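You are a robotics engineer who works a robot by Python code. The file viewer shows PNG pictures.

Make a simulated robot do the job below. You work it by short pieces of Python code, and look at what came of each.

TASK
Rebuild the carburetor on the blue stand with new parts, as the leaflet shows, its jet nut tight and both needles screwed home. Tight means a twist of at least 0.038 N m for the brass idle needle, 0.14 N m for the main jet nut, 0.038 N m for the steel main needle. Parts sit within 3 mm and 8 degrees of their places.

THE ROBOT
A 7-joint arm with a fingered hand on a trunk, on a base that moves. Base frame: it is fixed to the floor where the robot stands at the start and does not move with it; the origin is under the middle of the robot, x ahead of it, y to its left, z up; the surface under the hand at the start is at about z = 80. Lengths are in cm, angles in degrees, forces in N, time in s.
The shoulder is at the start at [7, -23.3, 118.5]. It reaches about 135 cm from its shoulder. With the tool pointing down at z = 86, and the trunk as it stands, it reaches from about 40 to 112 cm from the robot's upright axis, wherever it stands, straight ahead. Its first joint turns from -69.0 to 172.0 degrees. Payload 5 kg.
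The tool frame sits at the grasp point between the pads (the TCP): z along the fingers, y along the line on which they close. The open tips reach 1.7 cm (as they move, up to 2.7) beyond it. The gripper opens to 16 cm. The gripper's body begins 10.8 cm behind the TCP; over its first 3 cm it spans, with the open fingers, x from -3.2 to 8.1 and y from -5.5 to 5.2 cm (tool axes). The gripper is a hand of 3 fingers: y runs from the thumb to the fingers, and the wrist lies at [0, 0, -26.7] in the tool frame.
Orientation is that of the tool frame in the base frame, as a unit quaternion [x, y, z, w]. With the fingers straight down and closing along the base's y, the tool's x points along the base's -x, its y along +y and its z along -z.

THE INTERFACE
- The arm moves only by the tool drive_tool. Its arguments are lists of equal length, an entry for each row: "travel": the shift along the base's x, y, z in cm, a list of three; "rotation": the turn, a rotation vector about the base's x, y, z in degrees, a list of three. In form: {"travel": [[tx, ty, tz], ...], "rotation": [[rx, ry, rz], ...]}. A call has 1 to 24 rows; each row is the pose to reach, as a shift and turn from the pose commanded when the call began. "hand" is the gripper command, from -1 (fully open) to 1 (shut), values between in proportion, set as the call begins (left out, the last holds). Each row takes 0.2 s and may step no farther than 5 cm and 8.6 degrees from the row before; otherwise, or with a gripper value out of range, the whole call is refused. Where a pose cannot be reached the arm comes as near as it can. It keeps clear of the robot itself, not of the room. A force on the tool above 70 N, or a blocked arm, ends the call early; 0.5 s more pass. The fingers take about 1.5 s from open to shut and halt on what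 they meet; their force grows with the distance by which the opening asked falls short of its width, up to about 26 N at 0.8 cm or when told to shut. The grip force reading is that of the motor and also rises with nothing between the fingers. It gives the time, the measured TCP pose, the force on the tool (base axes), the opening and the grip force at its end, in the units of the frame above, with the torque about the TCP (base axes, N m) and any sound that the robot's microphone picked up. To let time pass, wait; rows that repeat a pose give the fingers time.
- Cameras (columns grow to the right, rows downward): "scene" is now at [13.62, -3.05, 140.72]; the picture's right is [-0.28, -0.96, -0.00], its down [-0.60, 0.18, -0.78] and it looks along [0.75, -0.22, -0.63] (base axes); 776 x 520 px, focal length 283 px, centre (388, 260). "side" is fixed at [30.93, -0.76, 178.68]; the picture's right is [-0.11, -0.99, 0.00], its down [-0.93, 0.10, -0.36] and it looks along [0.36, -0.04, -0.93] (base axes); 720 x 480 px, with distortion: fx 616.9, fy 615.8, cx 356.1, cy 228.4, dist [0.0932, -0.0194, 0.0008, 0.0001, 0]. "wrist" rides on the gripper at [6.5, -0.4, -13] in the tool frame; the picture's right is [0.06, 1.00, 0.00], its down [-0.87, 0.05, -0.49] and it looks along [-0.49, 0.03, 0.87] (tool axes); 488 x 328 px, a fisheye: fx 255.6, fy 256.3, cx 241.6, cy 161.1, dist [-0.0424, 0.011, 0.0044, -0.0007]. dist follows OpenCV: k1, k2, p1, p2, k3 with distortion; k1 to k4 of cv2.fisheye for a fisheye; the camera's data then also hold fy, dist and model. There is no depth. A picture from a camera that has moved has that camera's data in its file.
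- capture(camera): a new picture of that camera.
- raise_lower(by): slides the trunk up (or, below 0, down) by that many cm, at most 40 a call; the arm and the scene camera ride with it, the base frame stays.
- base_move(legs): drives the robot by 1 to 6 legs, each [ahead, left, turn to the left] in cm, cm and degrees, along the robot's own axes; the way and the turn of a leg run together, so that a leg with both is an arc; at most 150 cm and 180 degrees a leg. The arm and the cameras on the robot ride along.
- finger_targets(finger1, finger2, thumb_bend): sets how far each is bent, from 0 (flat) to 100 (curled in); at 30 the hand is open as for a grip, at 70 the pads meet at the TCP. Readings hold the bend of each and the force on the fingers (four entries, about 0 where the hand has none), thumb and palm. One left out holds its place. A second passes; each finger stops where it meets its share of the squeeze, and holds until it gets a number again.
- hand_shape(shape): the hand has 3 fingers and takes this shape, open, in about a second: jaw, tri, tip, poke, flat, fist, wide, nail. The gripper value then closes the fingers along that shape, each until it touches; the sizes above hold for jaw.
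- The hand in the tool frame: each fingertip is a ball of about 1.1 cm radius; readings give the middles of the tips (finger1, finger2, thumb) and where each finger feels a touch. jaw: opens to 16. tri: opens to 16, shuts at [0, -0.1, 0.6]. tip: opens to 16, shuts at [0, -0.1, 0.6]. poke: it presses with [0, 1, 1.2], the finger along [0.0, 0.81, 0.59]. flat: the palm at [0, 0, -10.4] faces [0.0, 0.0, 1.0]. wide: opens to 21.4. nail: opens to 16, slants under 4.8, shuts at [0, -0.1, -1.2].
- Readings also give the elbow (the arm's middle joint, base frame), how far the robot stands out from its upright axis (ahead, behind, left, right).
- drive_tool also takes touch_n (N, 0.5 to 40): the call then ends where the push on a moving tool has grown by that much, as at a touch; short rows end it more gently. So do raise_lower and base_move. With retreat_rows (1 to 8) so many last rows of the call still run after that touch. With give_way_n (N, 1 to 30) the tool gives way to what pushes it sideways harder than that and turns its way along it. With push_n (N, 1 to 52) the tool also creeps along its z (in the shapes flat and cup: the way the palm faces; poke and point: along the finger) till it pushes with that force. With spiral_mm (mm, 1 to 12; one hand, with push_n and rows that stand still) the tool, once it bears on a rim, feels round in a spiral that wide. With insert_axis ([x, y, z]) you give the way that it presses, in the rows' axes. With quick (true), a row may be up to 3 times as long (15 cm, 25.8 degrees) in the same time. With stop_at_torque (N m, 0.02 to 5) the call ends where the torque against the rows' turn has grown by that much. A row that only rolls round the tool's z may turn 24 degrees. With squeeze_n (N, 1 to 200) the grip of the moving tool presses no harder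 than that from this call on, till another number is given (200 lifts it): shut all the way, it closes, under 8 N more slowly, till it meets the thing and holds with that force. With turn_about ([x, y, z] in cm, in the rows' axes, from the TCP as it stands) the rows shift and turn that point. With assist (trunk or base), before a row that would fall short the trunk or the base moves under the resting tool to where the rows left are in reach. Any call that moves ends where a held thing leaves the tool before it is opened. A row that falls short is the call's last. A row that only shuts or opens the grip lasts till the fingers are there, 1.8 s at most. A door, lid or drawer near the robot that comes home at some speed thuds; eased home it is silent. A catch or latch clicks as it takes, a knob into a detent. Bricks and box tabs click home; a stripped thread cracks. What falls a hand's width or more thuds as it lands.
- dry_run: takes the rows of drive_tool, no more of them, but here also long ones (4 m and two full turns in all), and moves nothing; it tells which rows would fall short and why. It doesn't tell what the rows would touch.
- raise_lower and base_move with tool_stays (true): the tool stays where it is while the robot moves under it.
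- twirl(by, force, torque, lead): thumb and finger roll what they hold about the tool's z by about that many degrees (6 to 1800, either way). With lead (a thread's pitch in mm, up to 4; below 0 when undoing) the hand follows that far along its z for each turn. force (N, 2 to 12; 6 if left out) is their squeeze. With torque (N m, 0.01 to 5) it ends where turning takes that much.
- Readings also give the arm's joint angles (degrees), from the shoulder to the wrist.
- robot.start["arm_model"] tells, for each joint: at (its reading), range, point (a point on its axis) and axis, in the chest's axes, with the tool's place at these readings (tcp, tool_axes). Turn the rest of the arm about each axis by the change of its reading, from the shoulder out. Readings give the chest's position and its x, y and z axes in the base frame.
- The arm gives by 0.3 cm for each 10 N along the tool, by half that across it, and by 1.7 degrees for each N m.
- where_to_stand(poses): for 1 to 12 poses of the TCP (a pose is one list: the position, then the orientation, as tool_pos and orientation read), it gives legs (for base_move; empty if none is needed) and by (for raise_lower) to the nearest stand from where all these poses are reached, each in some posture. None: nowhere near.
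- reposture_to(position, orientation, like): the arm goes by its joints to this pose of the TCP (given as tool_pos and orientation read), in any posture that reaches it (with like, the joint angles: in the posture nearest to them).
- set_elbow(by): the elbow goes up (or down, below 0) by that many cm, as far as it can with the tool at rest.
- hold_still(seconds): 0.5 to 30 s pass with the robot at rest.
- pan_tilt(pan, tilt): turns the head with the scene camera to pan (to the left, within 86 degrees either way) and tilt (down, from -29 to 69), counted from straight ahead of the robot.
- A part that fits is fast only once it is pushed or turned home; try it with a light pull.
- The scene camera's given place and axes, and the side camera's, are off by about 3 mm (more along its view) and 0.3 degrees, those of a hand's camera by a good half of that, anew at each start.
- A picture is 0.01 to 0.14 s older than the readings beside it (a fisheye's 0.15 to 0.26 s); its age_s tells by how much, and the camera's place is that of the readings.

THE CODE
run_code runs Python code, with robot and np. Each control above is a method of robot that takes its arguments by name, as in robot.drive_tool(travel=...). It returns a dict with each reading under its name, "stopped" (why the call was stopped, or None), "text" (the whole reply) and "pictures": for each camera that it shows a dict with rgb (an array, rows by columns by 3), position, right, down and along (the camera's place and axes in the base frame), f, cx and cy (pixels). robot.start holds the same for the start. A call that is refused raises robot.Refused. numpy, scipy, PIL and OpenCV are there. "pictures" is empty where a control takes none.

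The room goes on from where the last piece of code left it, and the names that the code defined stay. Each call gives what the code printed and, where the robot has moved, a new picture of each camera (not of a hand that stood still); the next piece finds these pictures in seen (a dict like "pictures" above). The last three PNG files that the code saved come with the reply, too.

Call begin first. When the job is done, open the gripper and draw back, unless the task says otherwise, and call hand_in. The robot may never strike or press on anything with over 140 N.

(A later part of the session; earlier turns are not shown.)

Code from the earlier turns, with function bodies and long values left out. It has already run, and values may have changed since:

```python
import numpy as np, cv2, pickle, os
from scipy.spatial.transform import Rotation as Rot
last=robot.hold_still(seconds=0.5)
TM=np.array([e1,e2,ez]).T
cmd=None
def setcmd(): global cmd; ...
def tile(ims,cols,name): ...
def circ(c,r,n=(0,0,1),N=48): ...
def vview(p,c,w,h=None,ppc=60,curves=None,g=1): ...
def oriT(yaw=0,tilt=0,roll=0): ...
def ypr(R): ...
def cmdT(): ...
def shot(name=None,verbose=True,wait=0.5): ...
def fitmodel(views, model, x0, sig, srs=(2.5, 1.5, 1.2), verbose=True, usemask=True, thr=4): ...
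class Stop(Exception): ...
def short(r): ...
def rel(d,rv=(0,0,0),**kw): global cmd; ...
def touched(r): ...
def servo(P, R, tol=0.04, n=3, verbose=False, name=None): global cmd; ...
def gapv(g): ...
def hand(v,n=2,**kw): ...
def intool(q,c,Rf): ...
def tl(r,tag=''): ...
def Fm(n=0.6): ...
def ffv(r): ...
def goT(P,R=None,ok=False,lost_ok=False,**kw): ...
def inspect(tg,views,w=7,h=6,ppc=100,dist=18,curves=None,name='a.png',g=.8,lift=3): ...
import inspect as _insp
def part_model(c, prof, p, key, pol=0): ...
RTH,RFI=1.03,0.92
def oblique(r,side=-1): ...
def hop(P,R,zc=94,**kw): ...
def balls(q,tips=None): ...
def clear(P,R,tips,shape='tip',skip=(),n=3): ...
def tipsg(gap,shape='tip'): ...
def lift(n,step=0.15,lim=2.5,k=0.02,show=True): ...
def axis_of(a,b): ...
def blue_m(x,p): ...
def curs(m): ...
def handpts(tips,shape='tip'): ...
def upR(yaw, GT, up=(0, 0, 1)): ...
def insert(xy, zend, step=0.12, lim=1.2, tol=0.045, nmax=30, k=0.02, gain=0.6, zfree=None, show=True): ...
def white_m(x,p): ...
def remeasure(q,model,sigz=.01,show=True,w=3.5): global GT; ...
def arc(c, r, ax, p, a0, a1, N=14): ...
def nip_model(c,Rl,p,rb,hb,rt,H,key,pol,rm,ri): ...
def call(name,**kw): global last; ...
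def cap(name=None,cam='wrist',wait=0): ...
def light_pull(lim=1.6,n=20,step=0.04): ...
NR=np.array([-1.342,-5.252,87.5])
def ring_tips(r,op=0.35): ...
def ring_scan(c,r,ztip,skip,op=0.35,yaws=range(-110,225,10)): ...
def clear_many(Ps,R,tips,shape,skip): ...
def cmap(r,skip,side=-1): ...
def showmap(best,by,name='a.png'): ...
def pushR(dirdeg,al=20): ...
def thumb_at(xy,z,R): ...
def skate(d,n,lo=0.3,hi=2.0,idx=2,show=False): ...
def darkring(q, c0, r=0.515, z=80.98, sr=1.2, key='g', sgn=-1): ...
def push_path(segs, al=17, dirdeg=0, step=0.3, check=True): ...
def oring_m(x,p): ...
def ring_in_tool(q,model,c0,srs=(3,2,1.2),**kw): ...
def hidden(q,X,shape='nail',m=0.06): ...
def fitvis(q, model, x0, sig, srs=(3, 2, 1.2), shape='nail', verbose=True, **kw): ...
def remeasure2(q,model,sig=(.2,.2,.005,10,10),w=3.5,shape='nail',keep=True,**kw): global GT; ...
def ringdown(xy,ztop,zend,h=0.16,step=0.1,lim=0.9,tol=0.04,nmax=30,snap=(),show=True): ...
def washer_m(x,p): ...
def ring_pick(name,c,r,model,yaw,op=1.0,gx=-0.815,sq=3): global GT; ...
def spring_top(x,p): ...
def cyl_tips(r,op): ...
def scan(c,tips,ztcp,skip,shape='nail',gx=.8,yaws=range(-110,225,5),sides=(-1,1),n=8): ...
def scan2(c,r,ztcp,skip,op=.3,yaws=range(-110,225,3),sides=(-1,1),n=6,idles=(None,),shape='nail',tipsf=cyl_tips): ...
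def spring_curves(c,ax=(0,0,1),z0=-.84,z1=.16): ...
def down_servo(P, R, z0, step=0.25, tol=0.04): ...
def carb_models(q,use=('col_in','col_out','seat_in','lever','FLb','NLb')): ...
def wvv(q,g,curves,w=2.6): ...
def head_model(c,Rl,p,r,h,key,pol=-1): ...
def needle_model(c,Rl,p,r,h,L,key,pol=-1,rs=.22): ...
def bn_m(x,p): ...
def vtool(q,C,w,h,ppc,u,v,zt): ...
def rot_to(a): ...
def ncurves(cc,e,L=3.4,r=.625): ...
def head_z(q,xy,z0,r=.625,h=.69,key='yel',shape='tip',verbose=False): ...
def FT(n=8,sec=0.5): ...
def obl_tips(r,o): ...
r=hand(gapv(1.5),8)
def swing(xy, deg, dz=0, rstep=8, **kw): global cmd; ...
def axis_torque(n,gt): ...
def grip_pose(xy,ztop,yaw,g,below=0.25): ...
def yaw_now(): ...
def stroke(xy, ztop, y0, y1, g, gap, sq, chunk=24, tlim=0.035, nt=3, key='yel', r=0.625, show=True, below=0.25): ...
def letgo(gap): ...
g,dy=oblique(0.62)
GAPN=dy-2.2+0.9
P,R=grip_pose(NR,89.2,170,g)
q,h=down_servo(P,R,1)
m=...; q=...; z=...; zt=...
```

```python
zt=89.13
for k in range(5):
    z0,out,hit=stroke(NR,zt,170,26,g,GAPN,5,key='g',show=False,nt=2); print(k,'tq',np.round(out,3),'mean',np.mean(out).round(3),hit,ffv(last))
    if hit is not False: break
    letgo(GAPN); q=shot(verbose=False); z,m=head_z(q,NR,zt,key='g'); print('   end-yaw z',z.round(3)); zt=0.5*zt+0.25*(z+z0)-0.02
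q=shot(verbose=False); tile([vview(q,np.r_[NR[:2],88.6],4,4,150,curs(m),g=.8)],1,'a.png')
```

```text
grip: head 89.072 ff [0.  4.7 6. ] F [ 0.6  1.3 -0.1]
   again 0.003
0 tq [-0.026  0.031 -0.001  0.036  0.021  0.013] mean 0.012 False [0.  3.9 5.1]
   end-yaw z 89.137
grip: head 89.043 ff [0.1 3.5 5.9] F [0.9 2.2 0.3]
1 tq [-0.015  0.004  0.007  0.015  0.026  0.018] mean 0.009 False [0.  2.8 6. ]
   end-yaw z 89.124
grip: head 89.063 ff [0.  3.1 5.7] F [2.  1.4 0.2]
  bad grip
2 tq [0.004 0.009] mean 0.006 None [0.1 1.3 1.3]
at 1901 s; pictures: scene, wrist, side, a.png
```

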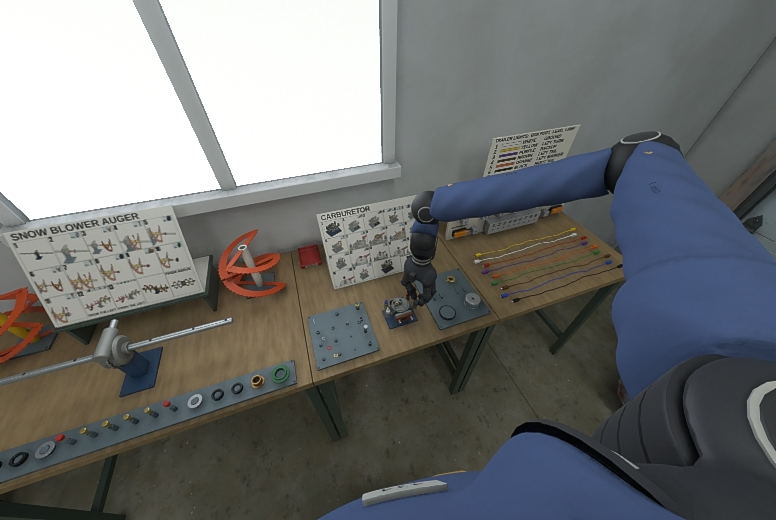

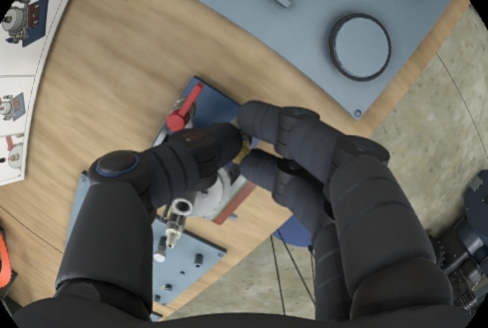

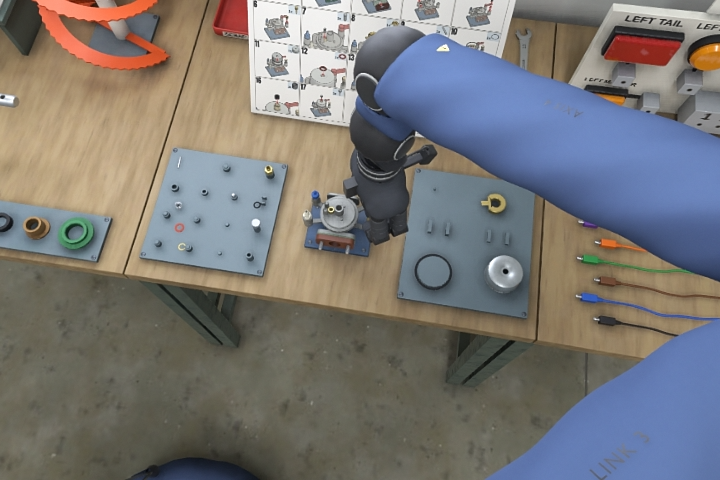

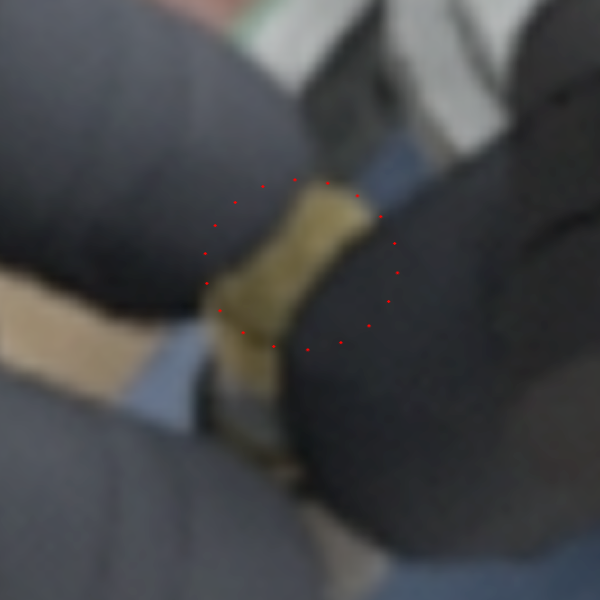

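```python
print(last['fingertips'],last.get('touch'),q['true'][0])
letgo(GAPN); r=hand(gapv(GAPN+0.5),4); r=hand(gapv(GAPN),4); tl(r); print(last['fingertips'])
zt=89.08
for k in range(6):
    z0,out,hit=stroke(NR,zt,160,40,g,GAPN,5,key='g',show=False,nt=2,chunk=30,below=0.38); t=last.get('touch'); print(k,'tq',np.round(out,3),'mean',np.mean(out).round(3),hit,ffv(last),t)
    if hit is not False: break
    letgo(GAPN); q=shot(verbose=False); z,m=head_z(q,NR,zt,key='g'); print('   end-yaw z',z.round(3)); zt=0.5*zt+0.25*(z+z0)-0.015
q=shot(verbose=False); tile([vview(q,np.r_[NR[:2],88.6],4,4,150,curs(m),g=.8)],1,'a.png')
```

```text
[[1.5, 0.68, 0.6], [-1.56, 1.0, 0.56], [-0.02, -1.13, 0.4]] [None, [-1.07, 0.61, 0.61], [-0.46, -0.47, 0.41]] [-0.907 -5.927 89.5  ]
 t 1905.4 z 89.47 gap 1.5 gf 0.1 ff [0.0, 0.0, 0.1] touch None 
[[1.52, 1.75, 0.57], [-1.55, 1.83, 0.55], [0.03, -1.98, 0.48]]
grip: head 89.04 ff [0.  1.1 0.7] F [-0.1 -0.3  0.3]
  bad grip
0 tq [0.008] mean 0.008 None [0.1 1.1 0.7] [None, [-1.22, 0.51, 0.61], [-0.42, -0.54, 0.42]]
at 1915 s; pictures: scene, wrist, side, a.png
```

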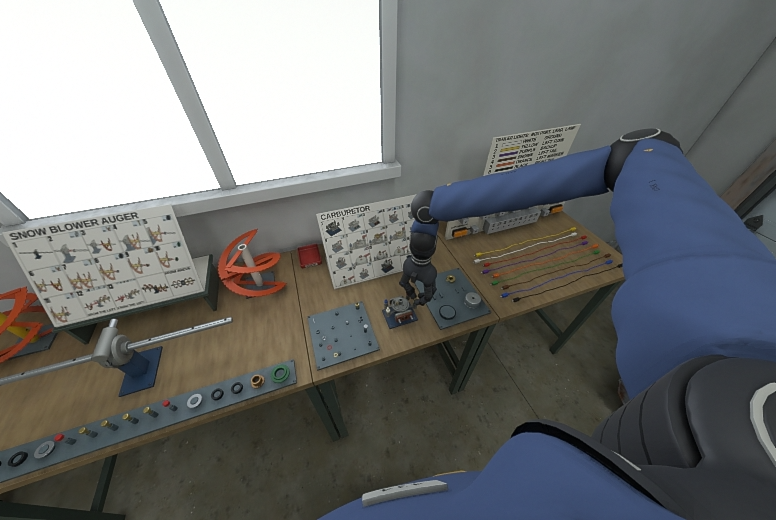

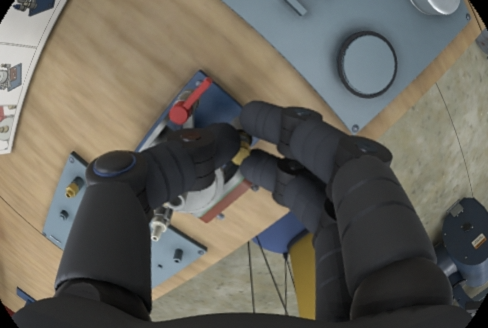

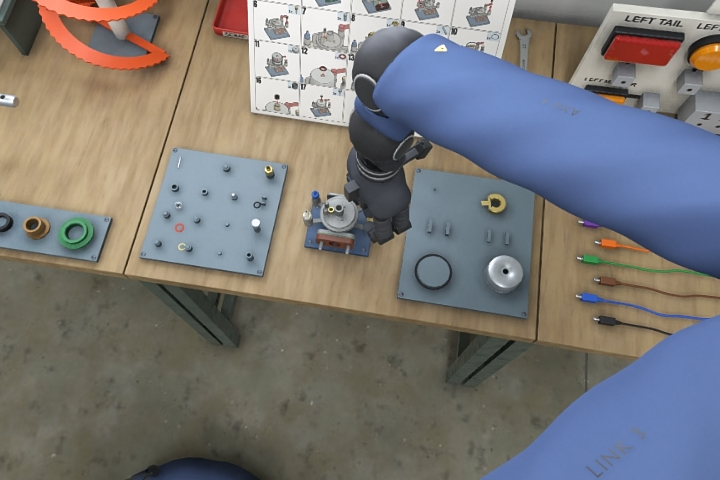

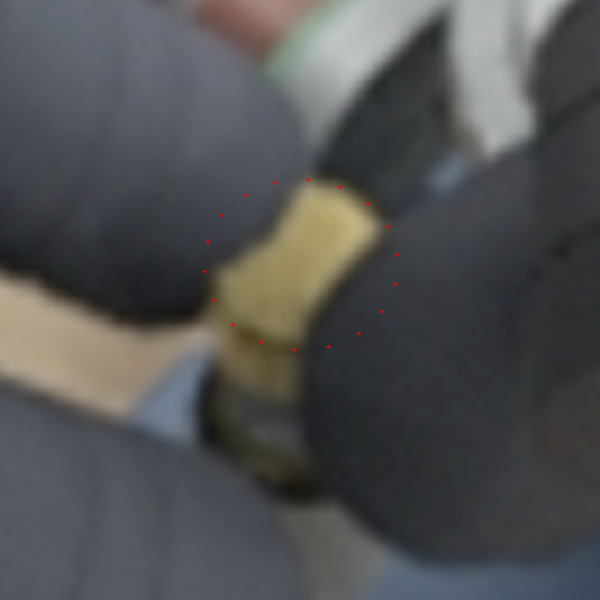

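```python
r=call('hold_still',seconds=1); print(r['text'][:520]); q=shot(); print(intool(q,np.r_[NR[:2],89.05],Rot.identity())[0])
ims=[vview(q,np.r_[NR[:2],88.6],5,5,100,balls(q)+[circ(np.r_[NR[:2],89.05],.625,N=24)],g=.7)]
letgo(GAPN+0.5); print(last['fingertips']); q=shot(); ims.append(vview(q,np.r_[NR[:2],88.6],5,5,100,balls(q)+[circ(np.r_[NR[:2],89.05],.625,N=24)],g=.7))
tile(ims,2,'b.png')
goT(cmdT()[0]+[0,0,3],step=0.5,lost_ok=True); goT(cmdT()[0]+[0,0,3]); hand(gapv(8),4)
qs=inspect(np.r_[NR[:2],88],[(90,25),(20,35)],w=3,h=3.6,ppc=170,dist=20,curves=[circ(np.r_[NR[:2],z],.625,N=24) for z in(89.05,88.36)])
```

```text
time: 1916.0
tool_pos: [67.47, -7.91, 89.48]
orientation: [0.841, -0.541, 0.001, -0.002]
wrist_force: [0.2, 0.0, -0.3]
mean force: [-0.6, 0.03, 0.63]
torque: [-0.01, 0.02, 0.04]
finger_gap: 0.27
gripper_force: 2.7
shape: tip
bend: [71.0, 70.0, 69.0]
finger forces: [0.0, 0.9, 0.0, 0.0, 0.3, 0.0]
fingertips: [[1.52, 0.86, 0.58], [-1.56, 1.02, 0.61], [0.03, -1.18, 0.38]]
touch: [-, [-1.18, 0.44, 0.57], [-0.43, -0.56, 0.38]]
joint angles: [87.3, 51.4, -113.4, 108.0, -66.0, -9.6, -74.8]
elbow: [37.32, -32.52, 143.32]
tr
loc [-0.809 -5.824 89.39 ] ypr [129.83   0.    -0.15] n 37 sd [0.016 0.012 0.016] d [-0.049 -0.038  0.006]
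[-0.781  0.044  0.34 ]
[[1.42, 1.93, 0.65], [-1.49, 2.04, 0.61], [-0.05, -2.14, 0.52]]
loc [-0.814 -5.83  89.36 ] ypr [129.83  -0.03  -0.15] n 40 sd [0.015 0.012 0.016] d [-0.04  -0.051  0.033]
at 1932 s; pictures: scene, wrist, side, b.png, a.png
```

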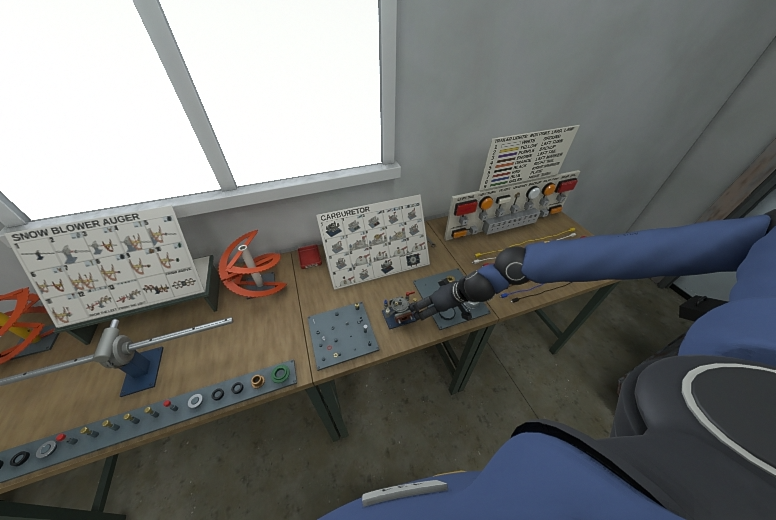

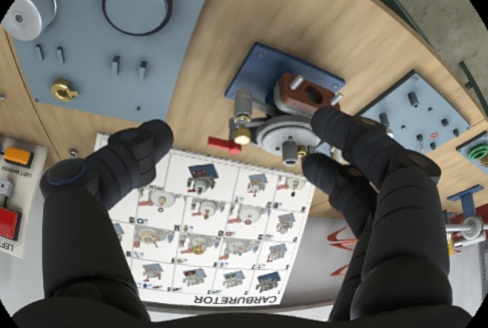

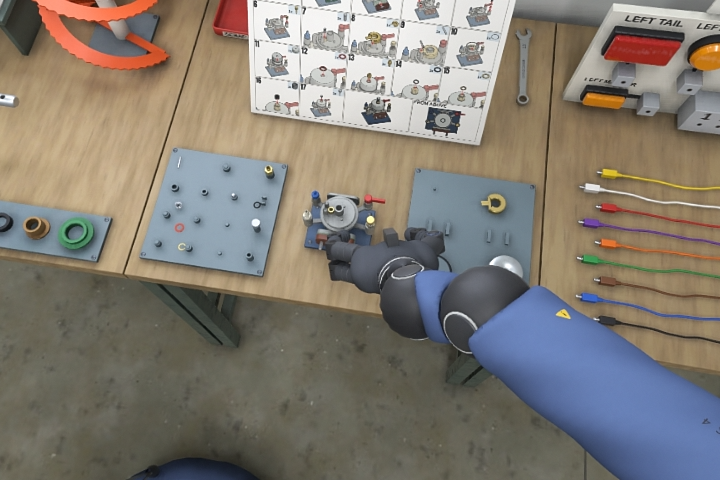

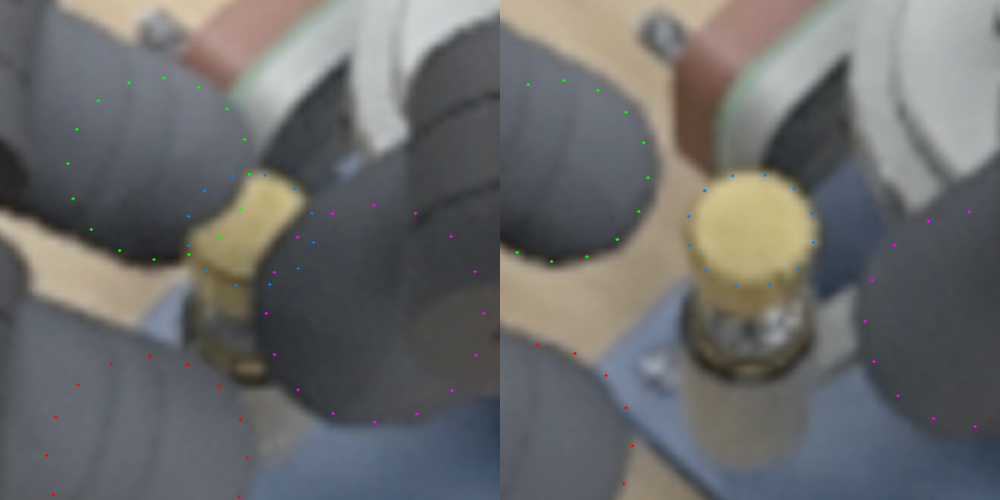

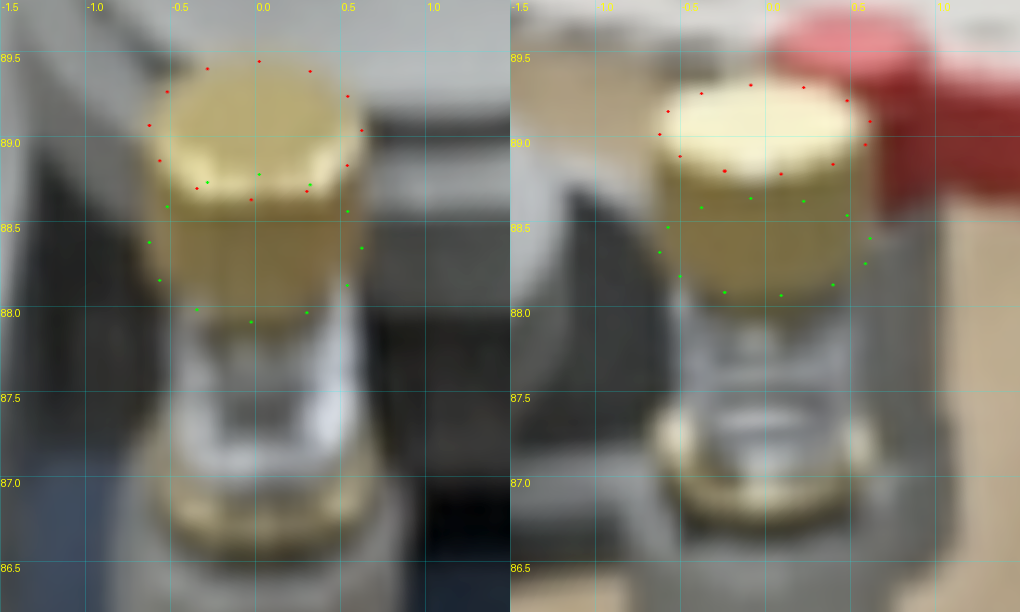

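```python
print(last['time'],cmdT()[0],ypr(cmdT()[1]))
goT(np.r_[cmdT()[0][:2],95]); hand(gapv(GAPN),4,squeeze_n=4)
P,R=grip_pose(NR,89.05,130,g,0.36); goT(np.r_[P[:2],95],R); goT(P+[0,0,2],R); q=servo(P+[0,0,1.2],R,n=2,tol=0.05); q,h=down_servo(P,R,1); q=servo(P,R,n=3,tol=0.04); print(h,q['true'][0]-P,last['fingertips'])
def depth(q,xy,r):
    P,R=q['true']; B=P+R.apply(np.array(last['fingertips'])); return (np.array([RFI,RFI,RTH])+r-np.hypot(B[:,0]-xy[0],B[:,1]-xy[1])).round(2)[1:]
ims=[]
for sq in(4,6,9,12):
    r=hand(1,8,squeeze_n=sq); F=Fm(1.0); q=shot(verbose=False,wait=0)
    print(sq,'gf',last['gripper_force'],ffv(last),'F',F.round(1),last['fingertips'],'depth',depth(q,NR,.625),last.get('touch'))
    ims.append(vview(q,np.r_[NR[:2],88.8],3.5,3.5,85,[circ(np.r_[NR[:2],89.05],.625,N=24)],g=.7))
tile(ims,4,'a.png')
```

```text
1932.5 [-6.185 -7.228 92.711] [20. 35.  0.]
False [-0.011 -0.01  -0.003] [[1.49, 1.94, 0.66], [-1.42, 1.76, 0.57], [0.04, -1.98, 0.53]]
4 gf 4.6 [0.1 2.2 5. ] F [ 2.5  0.7 -0.2] [[1.5, 0.81, 0.44], [-1.46, 1.3, 0.63], [-0.01, -1.39, 0.57]] depth [0.1  0.05] [None, [-1.08, 0.51, 0.59], [-0.38, -0.48, 0.41]]
6 gf 5.7 [0.  3.6 6.8] F [2.9 1.4 0.1] [[1.46, 0.62, 0.49], [-1.46, 1.3, 0.63], [-0.01, -1.39, 0.57]] depth [0.11 0.03] [None, [-1.1, 0.49, 0.6], [-0.44, -0.45, 0.5]]
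9 gf 9.1 [0.  5.2 9.1] F [ 4.1  1.5 -0.5] [[1.5, 0.55, 0.42], [-1.46, 1.3, 0.63], [0.04, -1.23, 0.52]] depth [0.13 0.12] [None, [-1.2, 0.48, 0.61], [-0.41, -0.46, 0.49]]
12 gf 12.2 [ 0.   7.1 11.9] F [4.3 1.7 0. ] [[1.44, 0.27, 0.22], [-1.46, 1.3, 0.63], [0.04, -1.23, 0.52]] depth [0.15 0.1 ] [None, [-1.2, 0.59, 0.62], [-0.41, -0.39, 0.53]]
at 1963 s; pictures: scene, wrist, side, a.png
```

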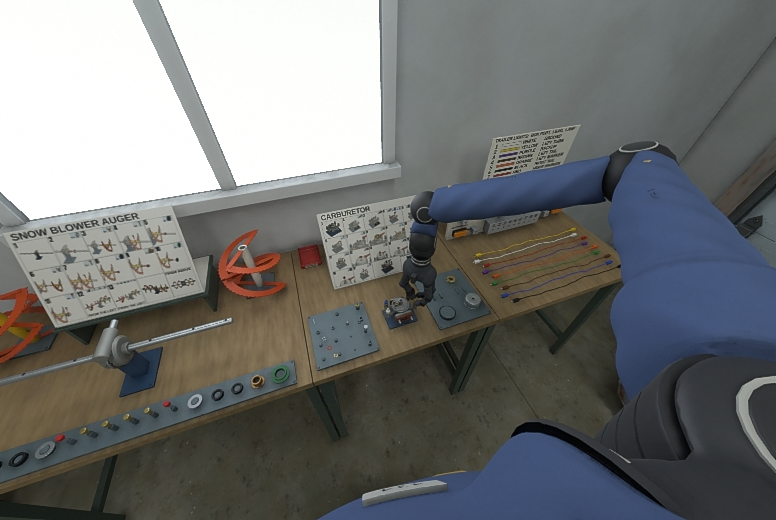

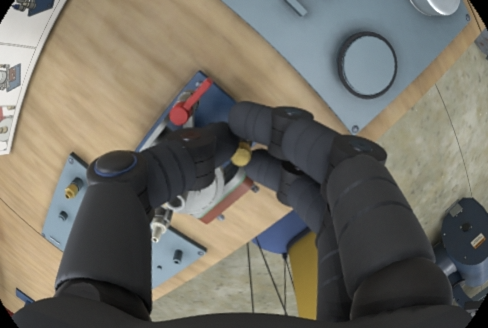

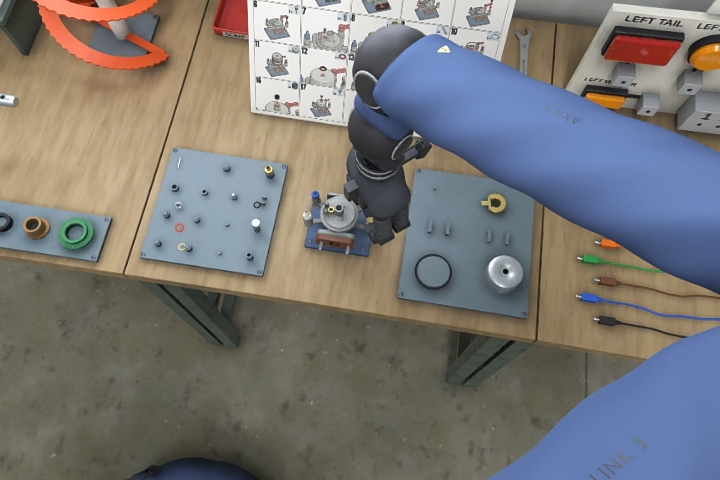

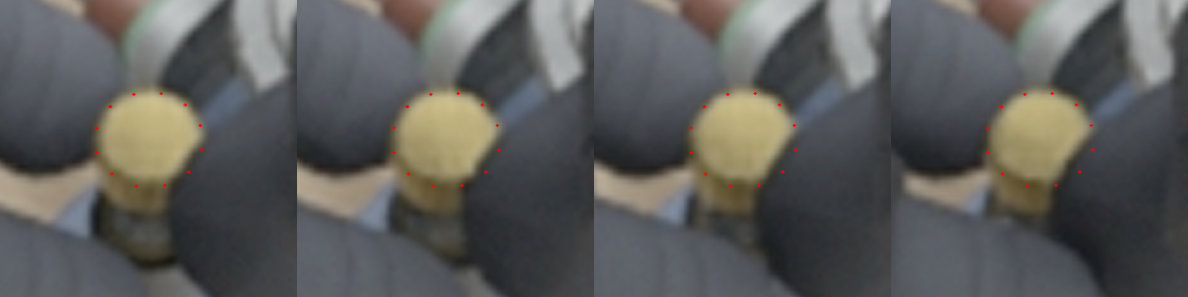

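```python
letgo(GAPN+0.3); hand(gapv(GAPN),3,squeeze_n=5)
def screw(xy,zt,n,y0,y1,g,gap,sq,r=.625,below=.36,key='g',tlim=0.035,chunk=30):
    for k in range(n):
        z0,out,hit=stroke(xy,zt,y0,y1,g,gap,sq,key=key,r=r,show=False,nt=2,chunk=chunk,below=below,tlim=tlim)
        q=shot(verbose=False,wait=0); print(k,'tq',np.round(out,3),'mean',np.mean(out).round(3),hit,ffv(last),'depth',depth(q,xy,r),'t',last['time'])
        if hit is not False: return zt,hit
        letgo(gap); q=shot(verbose=False); z,m=head_z(q,xy,zt,r=r,key=key); print('   end-yaw z',z.round(3)); zt=0.5*zt+0.25*(z+z0)-0.015
    return zt,False
zt,hit=screw(NR,89.04,6,160,40,g,GAPN,6)
q=shot(verbose=False); tile([vview(q,np.r_[NR[:2],88.6],4,4,150,[circ(np.r_[NR[:2],zt],.625,N=24)],g=.8)],1,'a.png')
```

```text
grip: head 89.088 ff [0.  3.4 4.8] F [ 0.4  1.3 -0.1]
0 tq [ 0.028  0.017 -0.022  0.026] mean 0.012 False [0.  2.1 3.9] depth [0.37 0.4 ] t 1983.9
   end-yaw z 89.068
grip: head 89.085 ff [0.  3.7 4.9] F [0.6 0.9 0.2]
1 tq [-0.007  0.01   0.018  0.017] mean 0.009 False [0.  3.3 2.9] depth [ 0.04 -0.08] t 2006.2
   end-yaw z 89.041
grip: head 89.072 ff [0.1 2.  3.3] F [-0.   1.9 -0. ]
2 tq [ 0.001  0.023  0.02  -0.013] mean 0.008 False [0.1 4.1 4.8] depth [ 0.06 -0.01] t 2029.0
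   end-yaw z 89.026
grip: head 89.039 ff [0.  4.4 7.1] F [1.6 2.6 0.5]
  bad grip
3 tq [0.019] mean 0.019 None [0.  1.6 2.1] depth [0.42 0.26] t 2043.6
at 2044 s; pictures: scene, wrist, side, a.png
```

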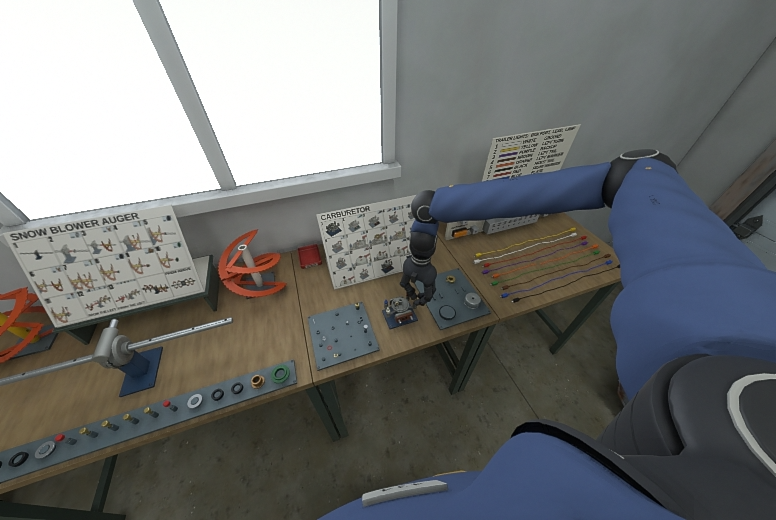

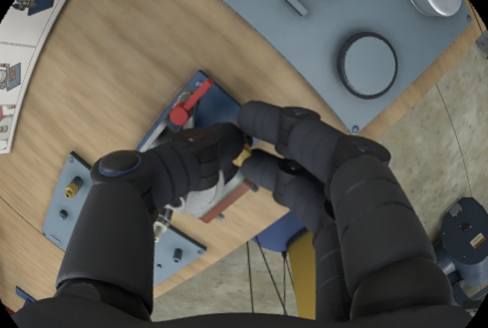

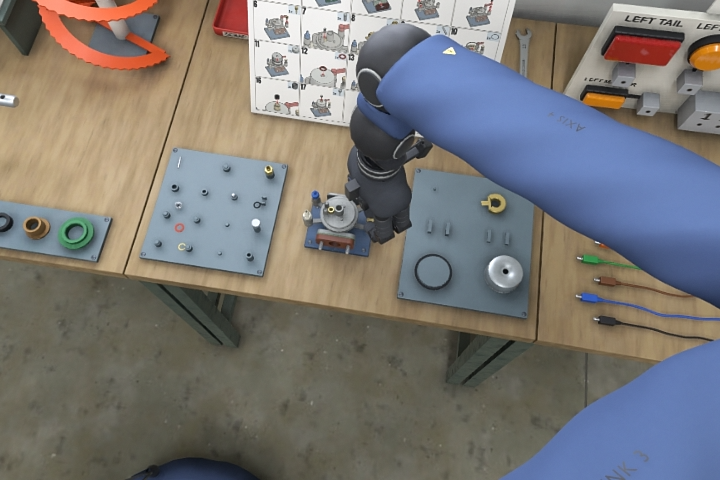

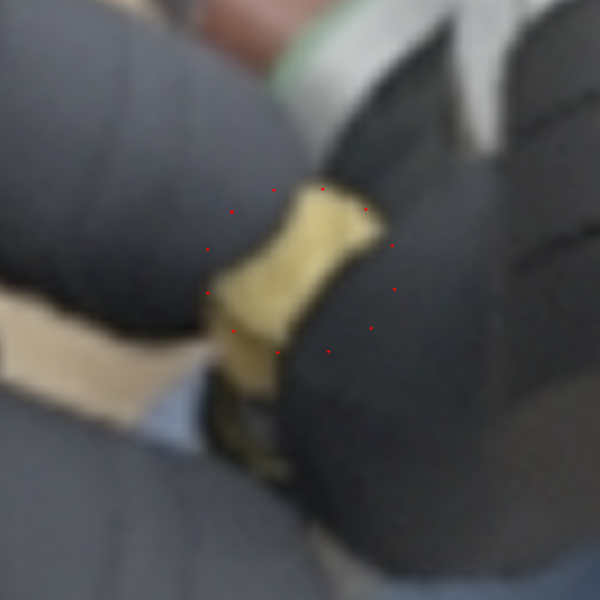

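```python
src=_insp.getsource(stroke).replace("min(ffv(last)[1:])<sq*0.3","min(ffv(last)[1:])<0.3"); exec(src)
letgo(GAPN+0.3); hand(gapv(GAPN),3,squeeze_n=5)
zt,hit=screw(NR,89.0,8,160,40,g,GAPN,6.5)
q=shot(verbose=False); tile([vview(q,np.r_[NR[:2],88.6],4,4,150,[circ(np.r_[NR[:2],zt],.625,N=24)],g=.8)],1,'a.png')
```

```text
grip: head 89.057 ff [0.1 3.3 4.1] F [0.5 1.  0.6]
0 tq [-0.022  0.003  0.009  0.016] mean 0.001 False [0.  3.8 6.5] depth [0.38 0.46] t 2068.2
   end-yaw z 89.062
grip: head 89.057 ff [0.  3.9 5.7] F [0.3 1.5 0.4]
   again 0.028
1 tq [ 0.036 -0.009  0.001 -0.003] mean 0.006 False [0.  2.9 6.3] depth [0.37 0.45] t 2096.2
   end-yaw z 89.1
grip: head 89.102 ff [0.  2.2 3.5] F [0.6 1.2 0.1]
2 tq [0.021 0.007 0.005 0.021] mean 0.014 False [0.1 4.7 5.8] depth [0.07 0.01] t 2121.0
   end-yaw z 89.068
grip: head 89.081 ff [0.  3.8 6.3] F [1.3 2.3 0.3]
3 tq [ 0.007  0.028 -0.009  0.024] mean 0.013 False [0.  4.6 5.1] depth [0.12 0.17] t 2143.6
   end-yaw z 88.451
grip: head 89.085 ff [0.  4.6 6.1] F [1.1 1.4 0.1]
   again 0.017
4 tq [-0.001  0.036 -0.003  0.021] mean 0.013 False [0.  2.4 5.7] depth [0.36 0.39] t 2170.9
   end-yaw z 89.021
grip: head 89.045 ff [0.1 4.3 5.5] F [-0.3  1.3 -0.1]
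5 tq [ 0.034  0.006 -0.007  0.013] mean 0.012 False [0.1 2.1 3.1] depth [0.18 0.41] t 2195.6
   end-yaw z 89.004
grip: head 89.003 ff [0.  4.5 5.6] F [0.5 1.1 0.2]
   again 0.012
6 tq [-0.01  -0.012  0.035 -0.006] mean 0.002 False [0.1 4.3 7.1] depth [0.14 0.12] t 2224.3
   end-yaw z 88.966
grip: head 88.982 ff [0.  2.3 3.7] F [ 0.6  1.2 -0.1]
  bad grip
7 tq [0.002 0.017 0.023] mean 0.014 None [0.  0.2 1.2] depth [0.32 0.19] t 2245.5
at 2246 s; pictures: scene, wrist, side, a.png
```

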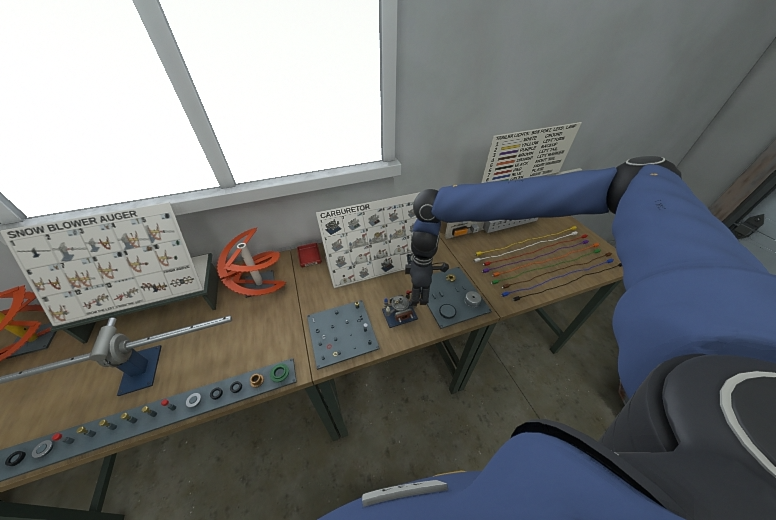

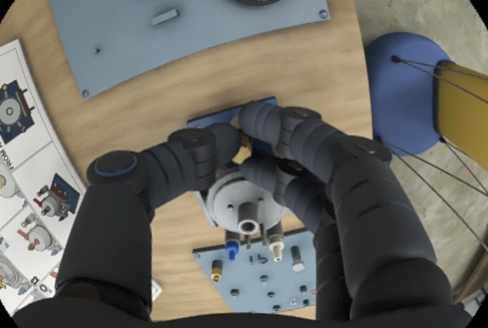

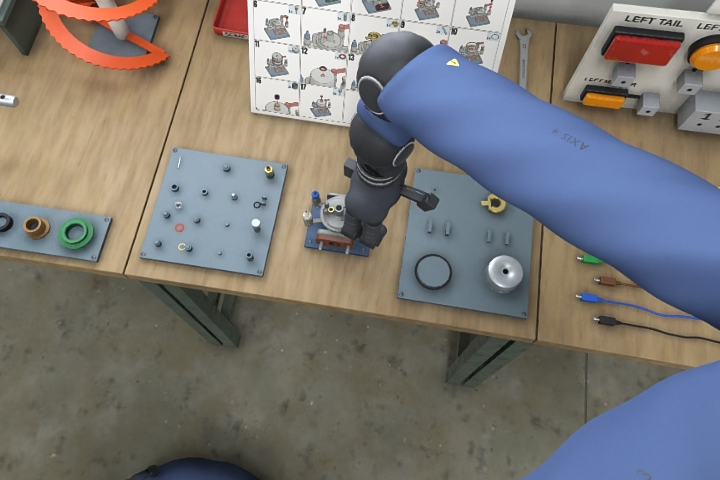

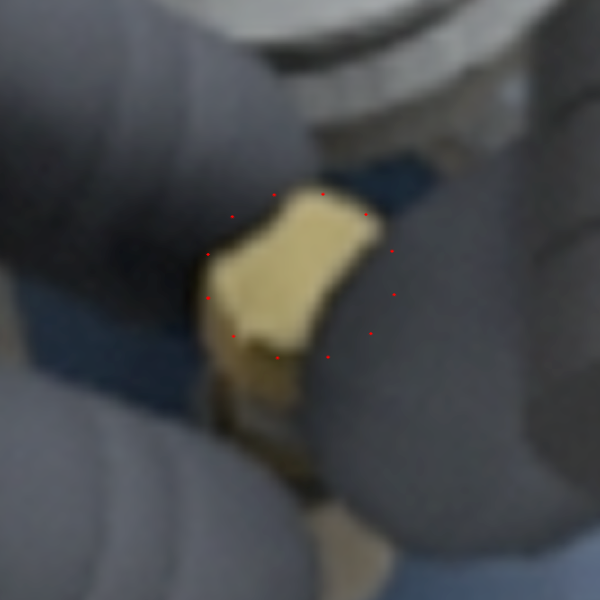

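```python
def line(tag=''):
    t=np.array(last['fingertips']); d=np.linalg.norm((t[1]-t[2])[:2]); to=last.get('touch') or [None]*3
    print(tag,last['time'],'d',round(d,2),'gf',last['gripper_force'],ffv(last),'F',(np.array(last['wrist_force'])@TM).round(1),'tz',last['torque'][2],t[1],t[2],to[1],to[2])
for i in range(5): call('hold_still',seconds=0.5); line('rest')
letgo(GAPN+0.3); hand(gapv(GAPN),3,squeeze_n=5)
P,R=grip_pose(NR,88.97,yaw_now(),g,.36); goT(P,R,lost_ok=True); swing(NR,160-yaw_now()); P,R=grip_pose(NR,88.97,160,g,.36); q=servo(P,R,n=3,tol=0.045); line('open')
for i in range(4): hand(1,2,squeeze_n=6.5); line('close')
X=(cmdT()[0]+cmdT()[1].apply(g))[:2]
for i in range(15): swing(X,-8); line(str(round(yaw_now())))
```

```text
rest 2247.2 d 2.48 gf 3.7 [0.  0.9 2. ] F [ 1.4  0.2 -0.4] tz 0.0 [-1.49  0.95  0.64] [-0.04 -1.06  0.42] [-1.1, 0.43, 0.53] [-0.36, -0.47, 0.4]
rest 2247.7 d 2.37 gf 6.0 [0.  1.3 3.1] F [ 2.2 -0.3  0.6] tz 0.0 [-1.46  0.86  0.56] [-0.05 -1.05  0.55] [-1.03, 0.52, 0.61] [-0.32, -0.52, 0.51]
rest 2248.3 d 2.51 gf 5.3 [0.  1.5 3.6] F [2.5 0.2 0.2] tz -0.01 [-1.46  0.86  0.56] [ 0.1  -1.1   0.43] [-0.98, 0.54, 0.6] [-0.31, -0.43, 0.41]
rest 2248.9 d 2.39 gf 6.0 [0.  3.1 5.8] F [ 3.7 -0.1 -0.7] tz -0.01 [-1.46  0.86  0.56] [ 0.05 -0.99  0.29] [-1.14, 0.48, 0.54] [-0.3, -0.35, 0.45]
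rest 2249.4 d 2.29 gf 6.6 [0.  3.4 6.1] F [ 2.6 -1.8  1.1] tz 0.0 [-1.46  0.86  0.56] [-0.12 -1.    0.48] [-1.23, 0.49, 0.57] [-0.44, -0.54, 0.58]
open 2257.4 d 3.96 gf 0.0 [0. 0. 0.] F [-0.2  0.   0. ] tz -0.03 [-1.49  1.8   0.62] [ 0.05 -1.85  0.48] None None
close 2258.7 d 3.0 gf 4.7 [0.1 2.8 3.4] F [-0.3  0.1 -0.5] tz 0.02 [-1.51  1.24  0.51] [-0.04 -1.38  0.55] [-1.08, 0.59, 0.61] [-0.56, -0.62, 0.56]
close 2259.3 d 2.98 gf 5.2 [0.  3.3 4. ] F [-0.9  0.3  1.6] tz -0.01 [-1.47  1.24  0.74] [-0.04 -1.38  0.55] [-1.03, 0.56, 0.66] [-0.6, -0.57, 0.46]
close 2260.1 d 2.98 gf 6.2 [0.  4.5 5.1] F [-0.   1.1  0. ] tz 0.03 [-1.47  1.24  0.74] [-0.04 -1.38  0.55] [-0.97, 0.62, 0.67] [-0.53, -0.6, 0.49]
close 2260.6 d 3.07 gf 6.6 [0.  4.5 5.1] F [ 0.6  0.4 -0.1] tz 0.01 [-1.53  1.3   0.53] [-0.04 -1.38  0.55] [-1.04, 0.54, 0.68] [-0.55, -0.66, 0.51]
152 2261.2 d 3.07 gf 6.5 [0.  4.6 5. ] F [ 0.8  0.1 -0.4] tz -0.02 [-1.53  1.3   0.53] [-0.04 -1.38  0.55] [-1.02, 0.59, 0.58] [-0.58, -0.54, 0.53]
144 2261.7 d 3.07 gf 6.6 [0.1 4.9 4.5] F [-0.4  0.9  0.2] tz 0.02 [-1.53  1.3   0.53] [-0.04 -1.38  0.55] [-1.09, 0.46, 0.58] [-0.55, -0.46, 0.49]
136 2262.3 d 2.76 gf 6.8 [0.  2.6 3. ] F [-0.7 -0.3  0. ] tz 0.0 [-1.5   1.17  0.57] [-0.07 -1.19  0.41] [-1.12, 0.54, 0.6] [-0.39, -0.56, 0.36]
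128 2263.0 d 2.76 gf 6.6 [0.1 4.4 3.5] F [-1.   1.3  0.5] tz 0.01 [-1.5   1.17  0.57] [-0.07 -1.19  0.41] [-1.12, 0.57, 0.61] [-0.53, -0.45, 0.37]
120 2263.7 d 2.64 gf 6.7 [0.  2.  2.7] F [ 0.5 -0.1  0.5] tz 0.0 [-1.48  0.98  0.63] [ 0.02 -1.19  0.42] [-1.22, 0.51, 0.63] [-0.3, -0.4, 0.37]
112 2264.4 d 2.41 gf 5.5 [0.  3.2 4. ] F [ 0.9 -0.7  0.7] tz -0.03 [-1.54  0.89  0.59] [ 0.   -0.96  0.34] [-1.23, 0.56, 0.56] [-0.31, -0.41, 0.43]
104 2265.0 d 2.49 gf 6.6 [0.  3.3 3.7] F [-0.2 -0.1 -0.2] tz 0.02 [-1.5   1.03  0.6 ] [ 0.   -0.96  0.34] [-1.26, 0.47, 0.65] [-0.25, -0.43, 0.39]
96 2265.6 d 2.4 gf 6.7 [0.  3.5 4.1] F [1.  0.6 0.9] tz -0.01 [-1.52  0.9   0.63] [ 0.   -0.96  0.34] [-1.22, 0.56, 0.54] [-0.33, -0.44, 0.44]
88 2266.2 d 2.4 gf 6.6 [0.  3.2 5.4] F [ 2.4 -0.1  0.1] tz -0.06 [-1.52  0.9   0.63] [ 0.   -0.96  0.34] [-1.21, 0.5, 0.5] [-0.39, -0.51, 0.33]
80 2266.8 d 2.4 gf 4.7 [0.  3.8 4. ] F [ 0.1 -0.6 -0.1] tz 0.03 [-1.52  0.9   0.63] [ 0.   -0.96  0.34] [-1.26, 0.5, 0.61] [-0.53, -0.44, 0.34]
72 2267.5 d 2.4 gf 2.5 [0.  3.5 4.8] F [ 0.8 -1.3 -0.1] tz 0.02 [-1.52  0.9   0.63] [ 0.   -0.96  0.34] [-1.28, 0.47, 0.58] [-0.32, -0.44, 0.33]
64 2268.5 d 2.53 gf 2.8 [0.1 2.  3.5] F [ 0.7 -0.9  0.6] tz -0.02 [-1.52  0.9   0.63] [ 0.05 -1.09  0.56] [-1.08, 0.48, 0.61] [-0.44, -0.5, 0.55]
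56 2269.2 d 2.54 gf 3.8 [0.  1.8 2.7] F [ 1.3 -1.6  0.9] tz 0.03 [-1.63  1.02  0.59] [-0.02 -0.95  0.4 ] [-1.2, 0.47, 0.55] [-0.33, -0.39, 0.51]
48 2269.7 d 2.51 gf 3.1 [0.  2.1 2.4] F [ 0.5 -1.2  0. ] tz 0.01 [-1.51  1.07  0.69] [-0.02 -0.95  0.4 ] [-1.25, 0.54, 0.53] [-0.42, -0.47, 0.49]
40 2270.6 d 2.68 gf 4.3 [0.  2.5 3. ] F [1.4 0.2 1.2] tz 0.0 [-1.51  1.07  0.69] [-0.03 -1.17  0.48] [-1.18, 0.43, 0.72] [-0.32, -0.51, 0.47]
at 2271 s; pictures: scene, wrist, side
```

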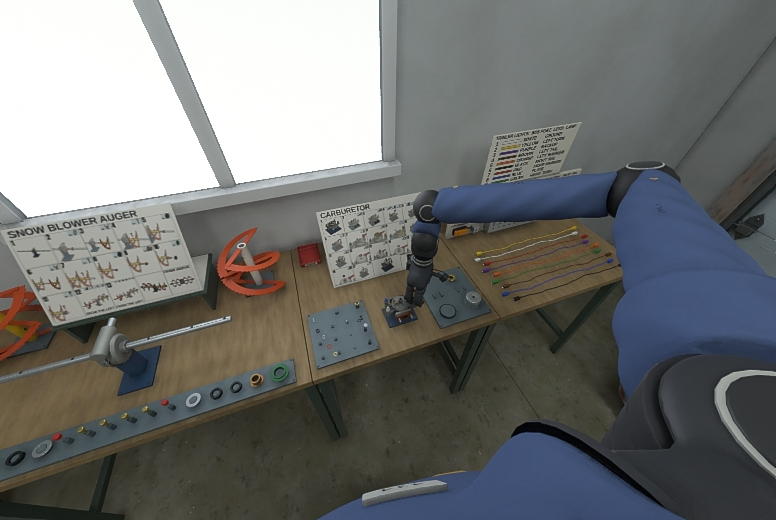

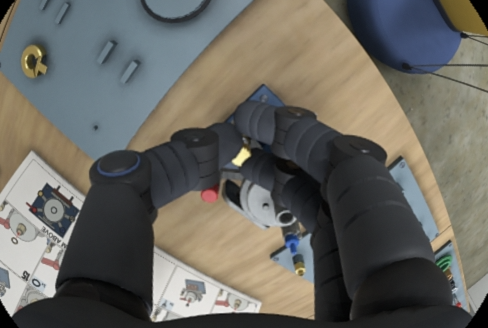

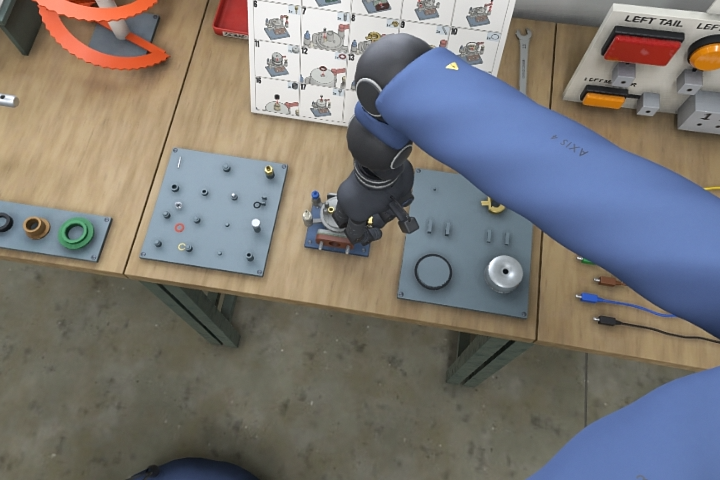

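```python
letgo(GAPN+0.3)
goT(cmdT()[0]+[0,0,3],step=0.5,lost_ok=True); goT(cmdT()[0]+[0,0,3]); hand(gapv(8),4)
def side_z(xy,z0,r=.625,views=((20,35),),name='a.png'):
    qs=inspect(np.r_[xy[:2],z0-1],views,w=3,h=3.6,ppc=170,dist=20,curves=[circ(np.r_[xy[:2],z],r,N=24) for z in(z0,z0-.69)],name=name)
    return fitmodel(qs,lambda x,p:[arc([xy[0],xy[1],x[0]],r,(0,0,1),p,0,350,36)+(-1,'g')],[z0],[.3],(2.5,1.5,1.2))[0]
print('before',fitmodel(qs[1:],lambda x,p:[arc([NR[0],NR[1],x[0]],.625,(0,0,1),p,0,350,36)+(-1,'g')],[89.05],[.3],(2.5,1.5,1.2)))
zs=side_z(NR,88.97)
goT(np.r_[cmdT()[0][:2],97]); goT([-1,-8,97],oriT(90,0)); hand(gapv(1.5),4)
try:
    r=call('twirl',by=60,force=4); setcmd(); print(r['text']); print(cmdT()[0],ypr(cmdT()[1]))
except robot.Refused as e: print('refused',e)
```

```text
fit [89.063] n 36 med 0.24
before [89.063]
  fit [89.031] n 36 med 0.2
time: 2290.6
tool_pos: [66.52, -9.9, 96.96]
orientation: [-0.606, 0.796, 0.0, -0.001]
wrist_force: [0.0, 0.2, 0.1]
mean force: [0.02, 0.1, 0.22]
torque: [0.01, -0.02, 0.0]
finger_gap: 0.01
gripper_force: 4.7
shape: tip
bend: [72.0, 72.0, 71.0]
finger forces: [0.1, 0.0, 0.0, 0.1, 0.1, 0.0]
fingertips: [[1.53, 0.47, 0.58], [-1.58, 0.57, 0.6], [-0.01, -0.85, 0.42]]
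joint angles: [92.3, 55.8, -108.2, 112.3, -74.5, -5.2, -34.3]
elbow: [33.97, -34.36, 145.44]
trunk travel left (down, up): [-84.1, 9.9]
robot x, y, heading: [11.83, 42.14, -15.4]
stands out: [74.5, 28.0, 28.0, 77.7]
chest position: [11.94, 41.4, 144.97]
chest axes: [[0.9647, -0.2632, -0.0041], [0.2632, 0.9647, 0.0049], [0.0026, -0.0058, 1.0]]
head pan, tilt: [-20.0, 45.0]
fingers rolled: 0.0
strokes: 0
stopped: the jaws are shut, and hold nothing
[-1.252 -8.018 96.96 ] [89.91 -0.09  0.07]
at 2291 s; pictures: scene, wrist, side, a.png
```

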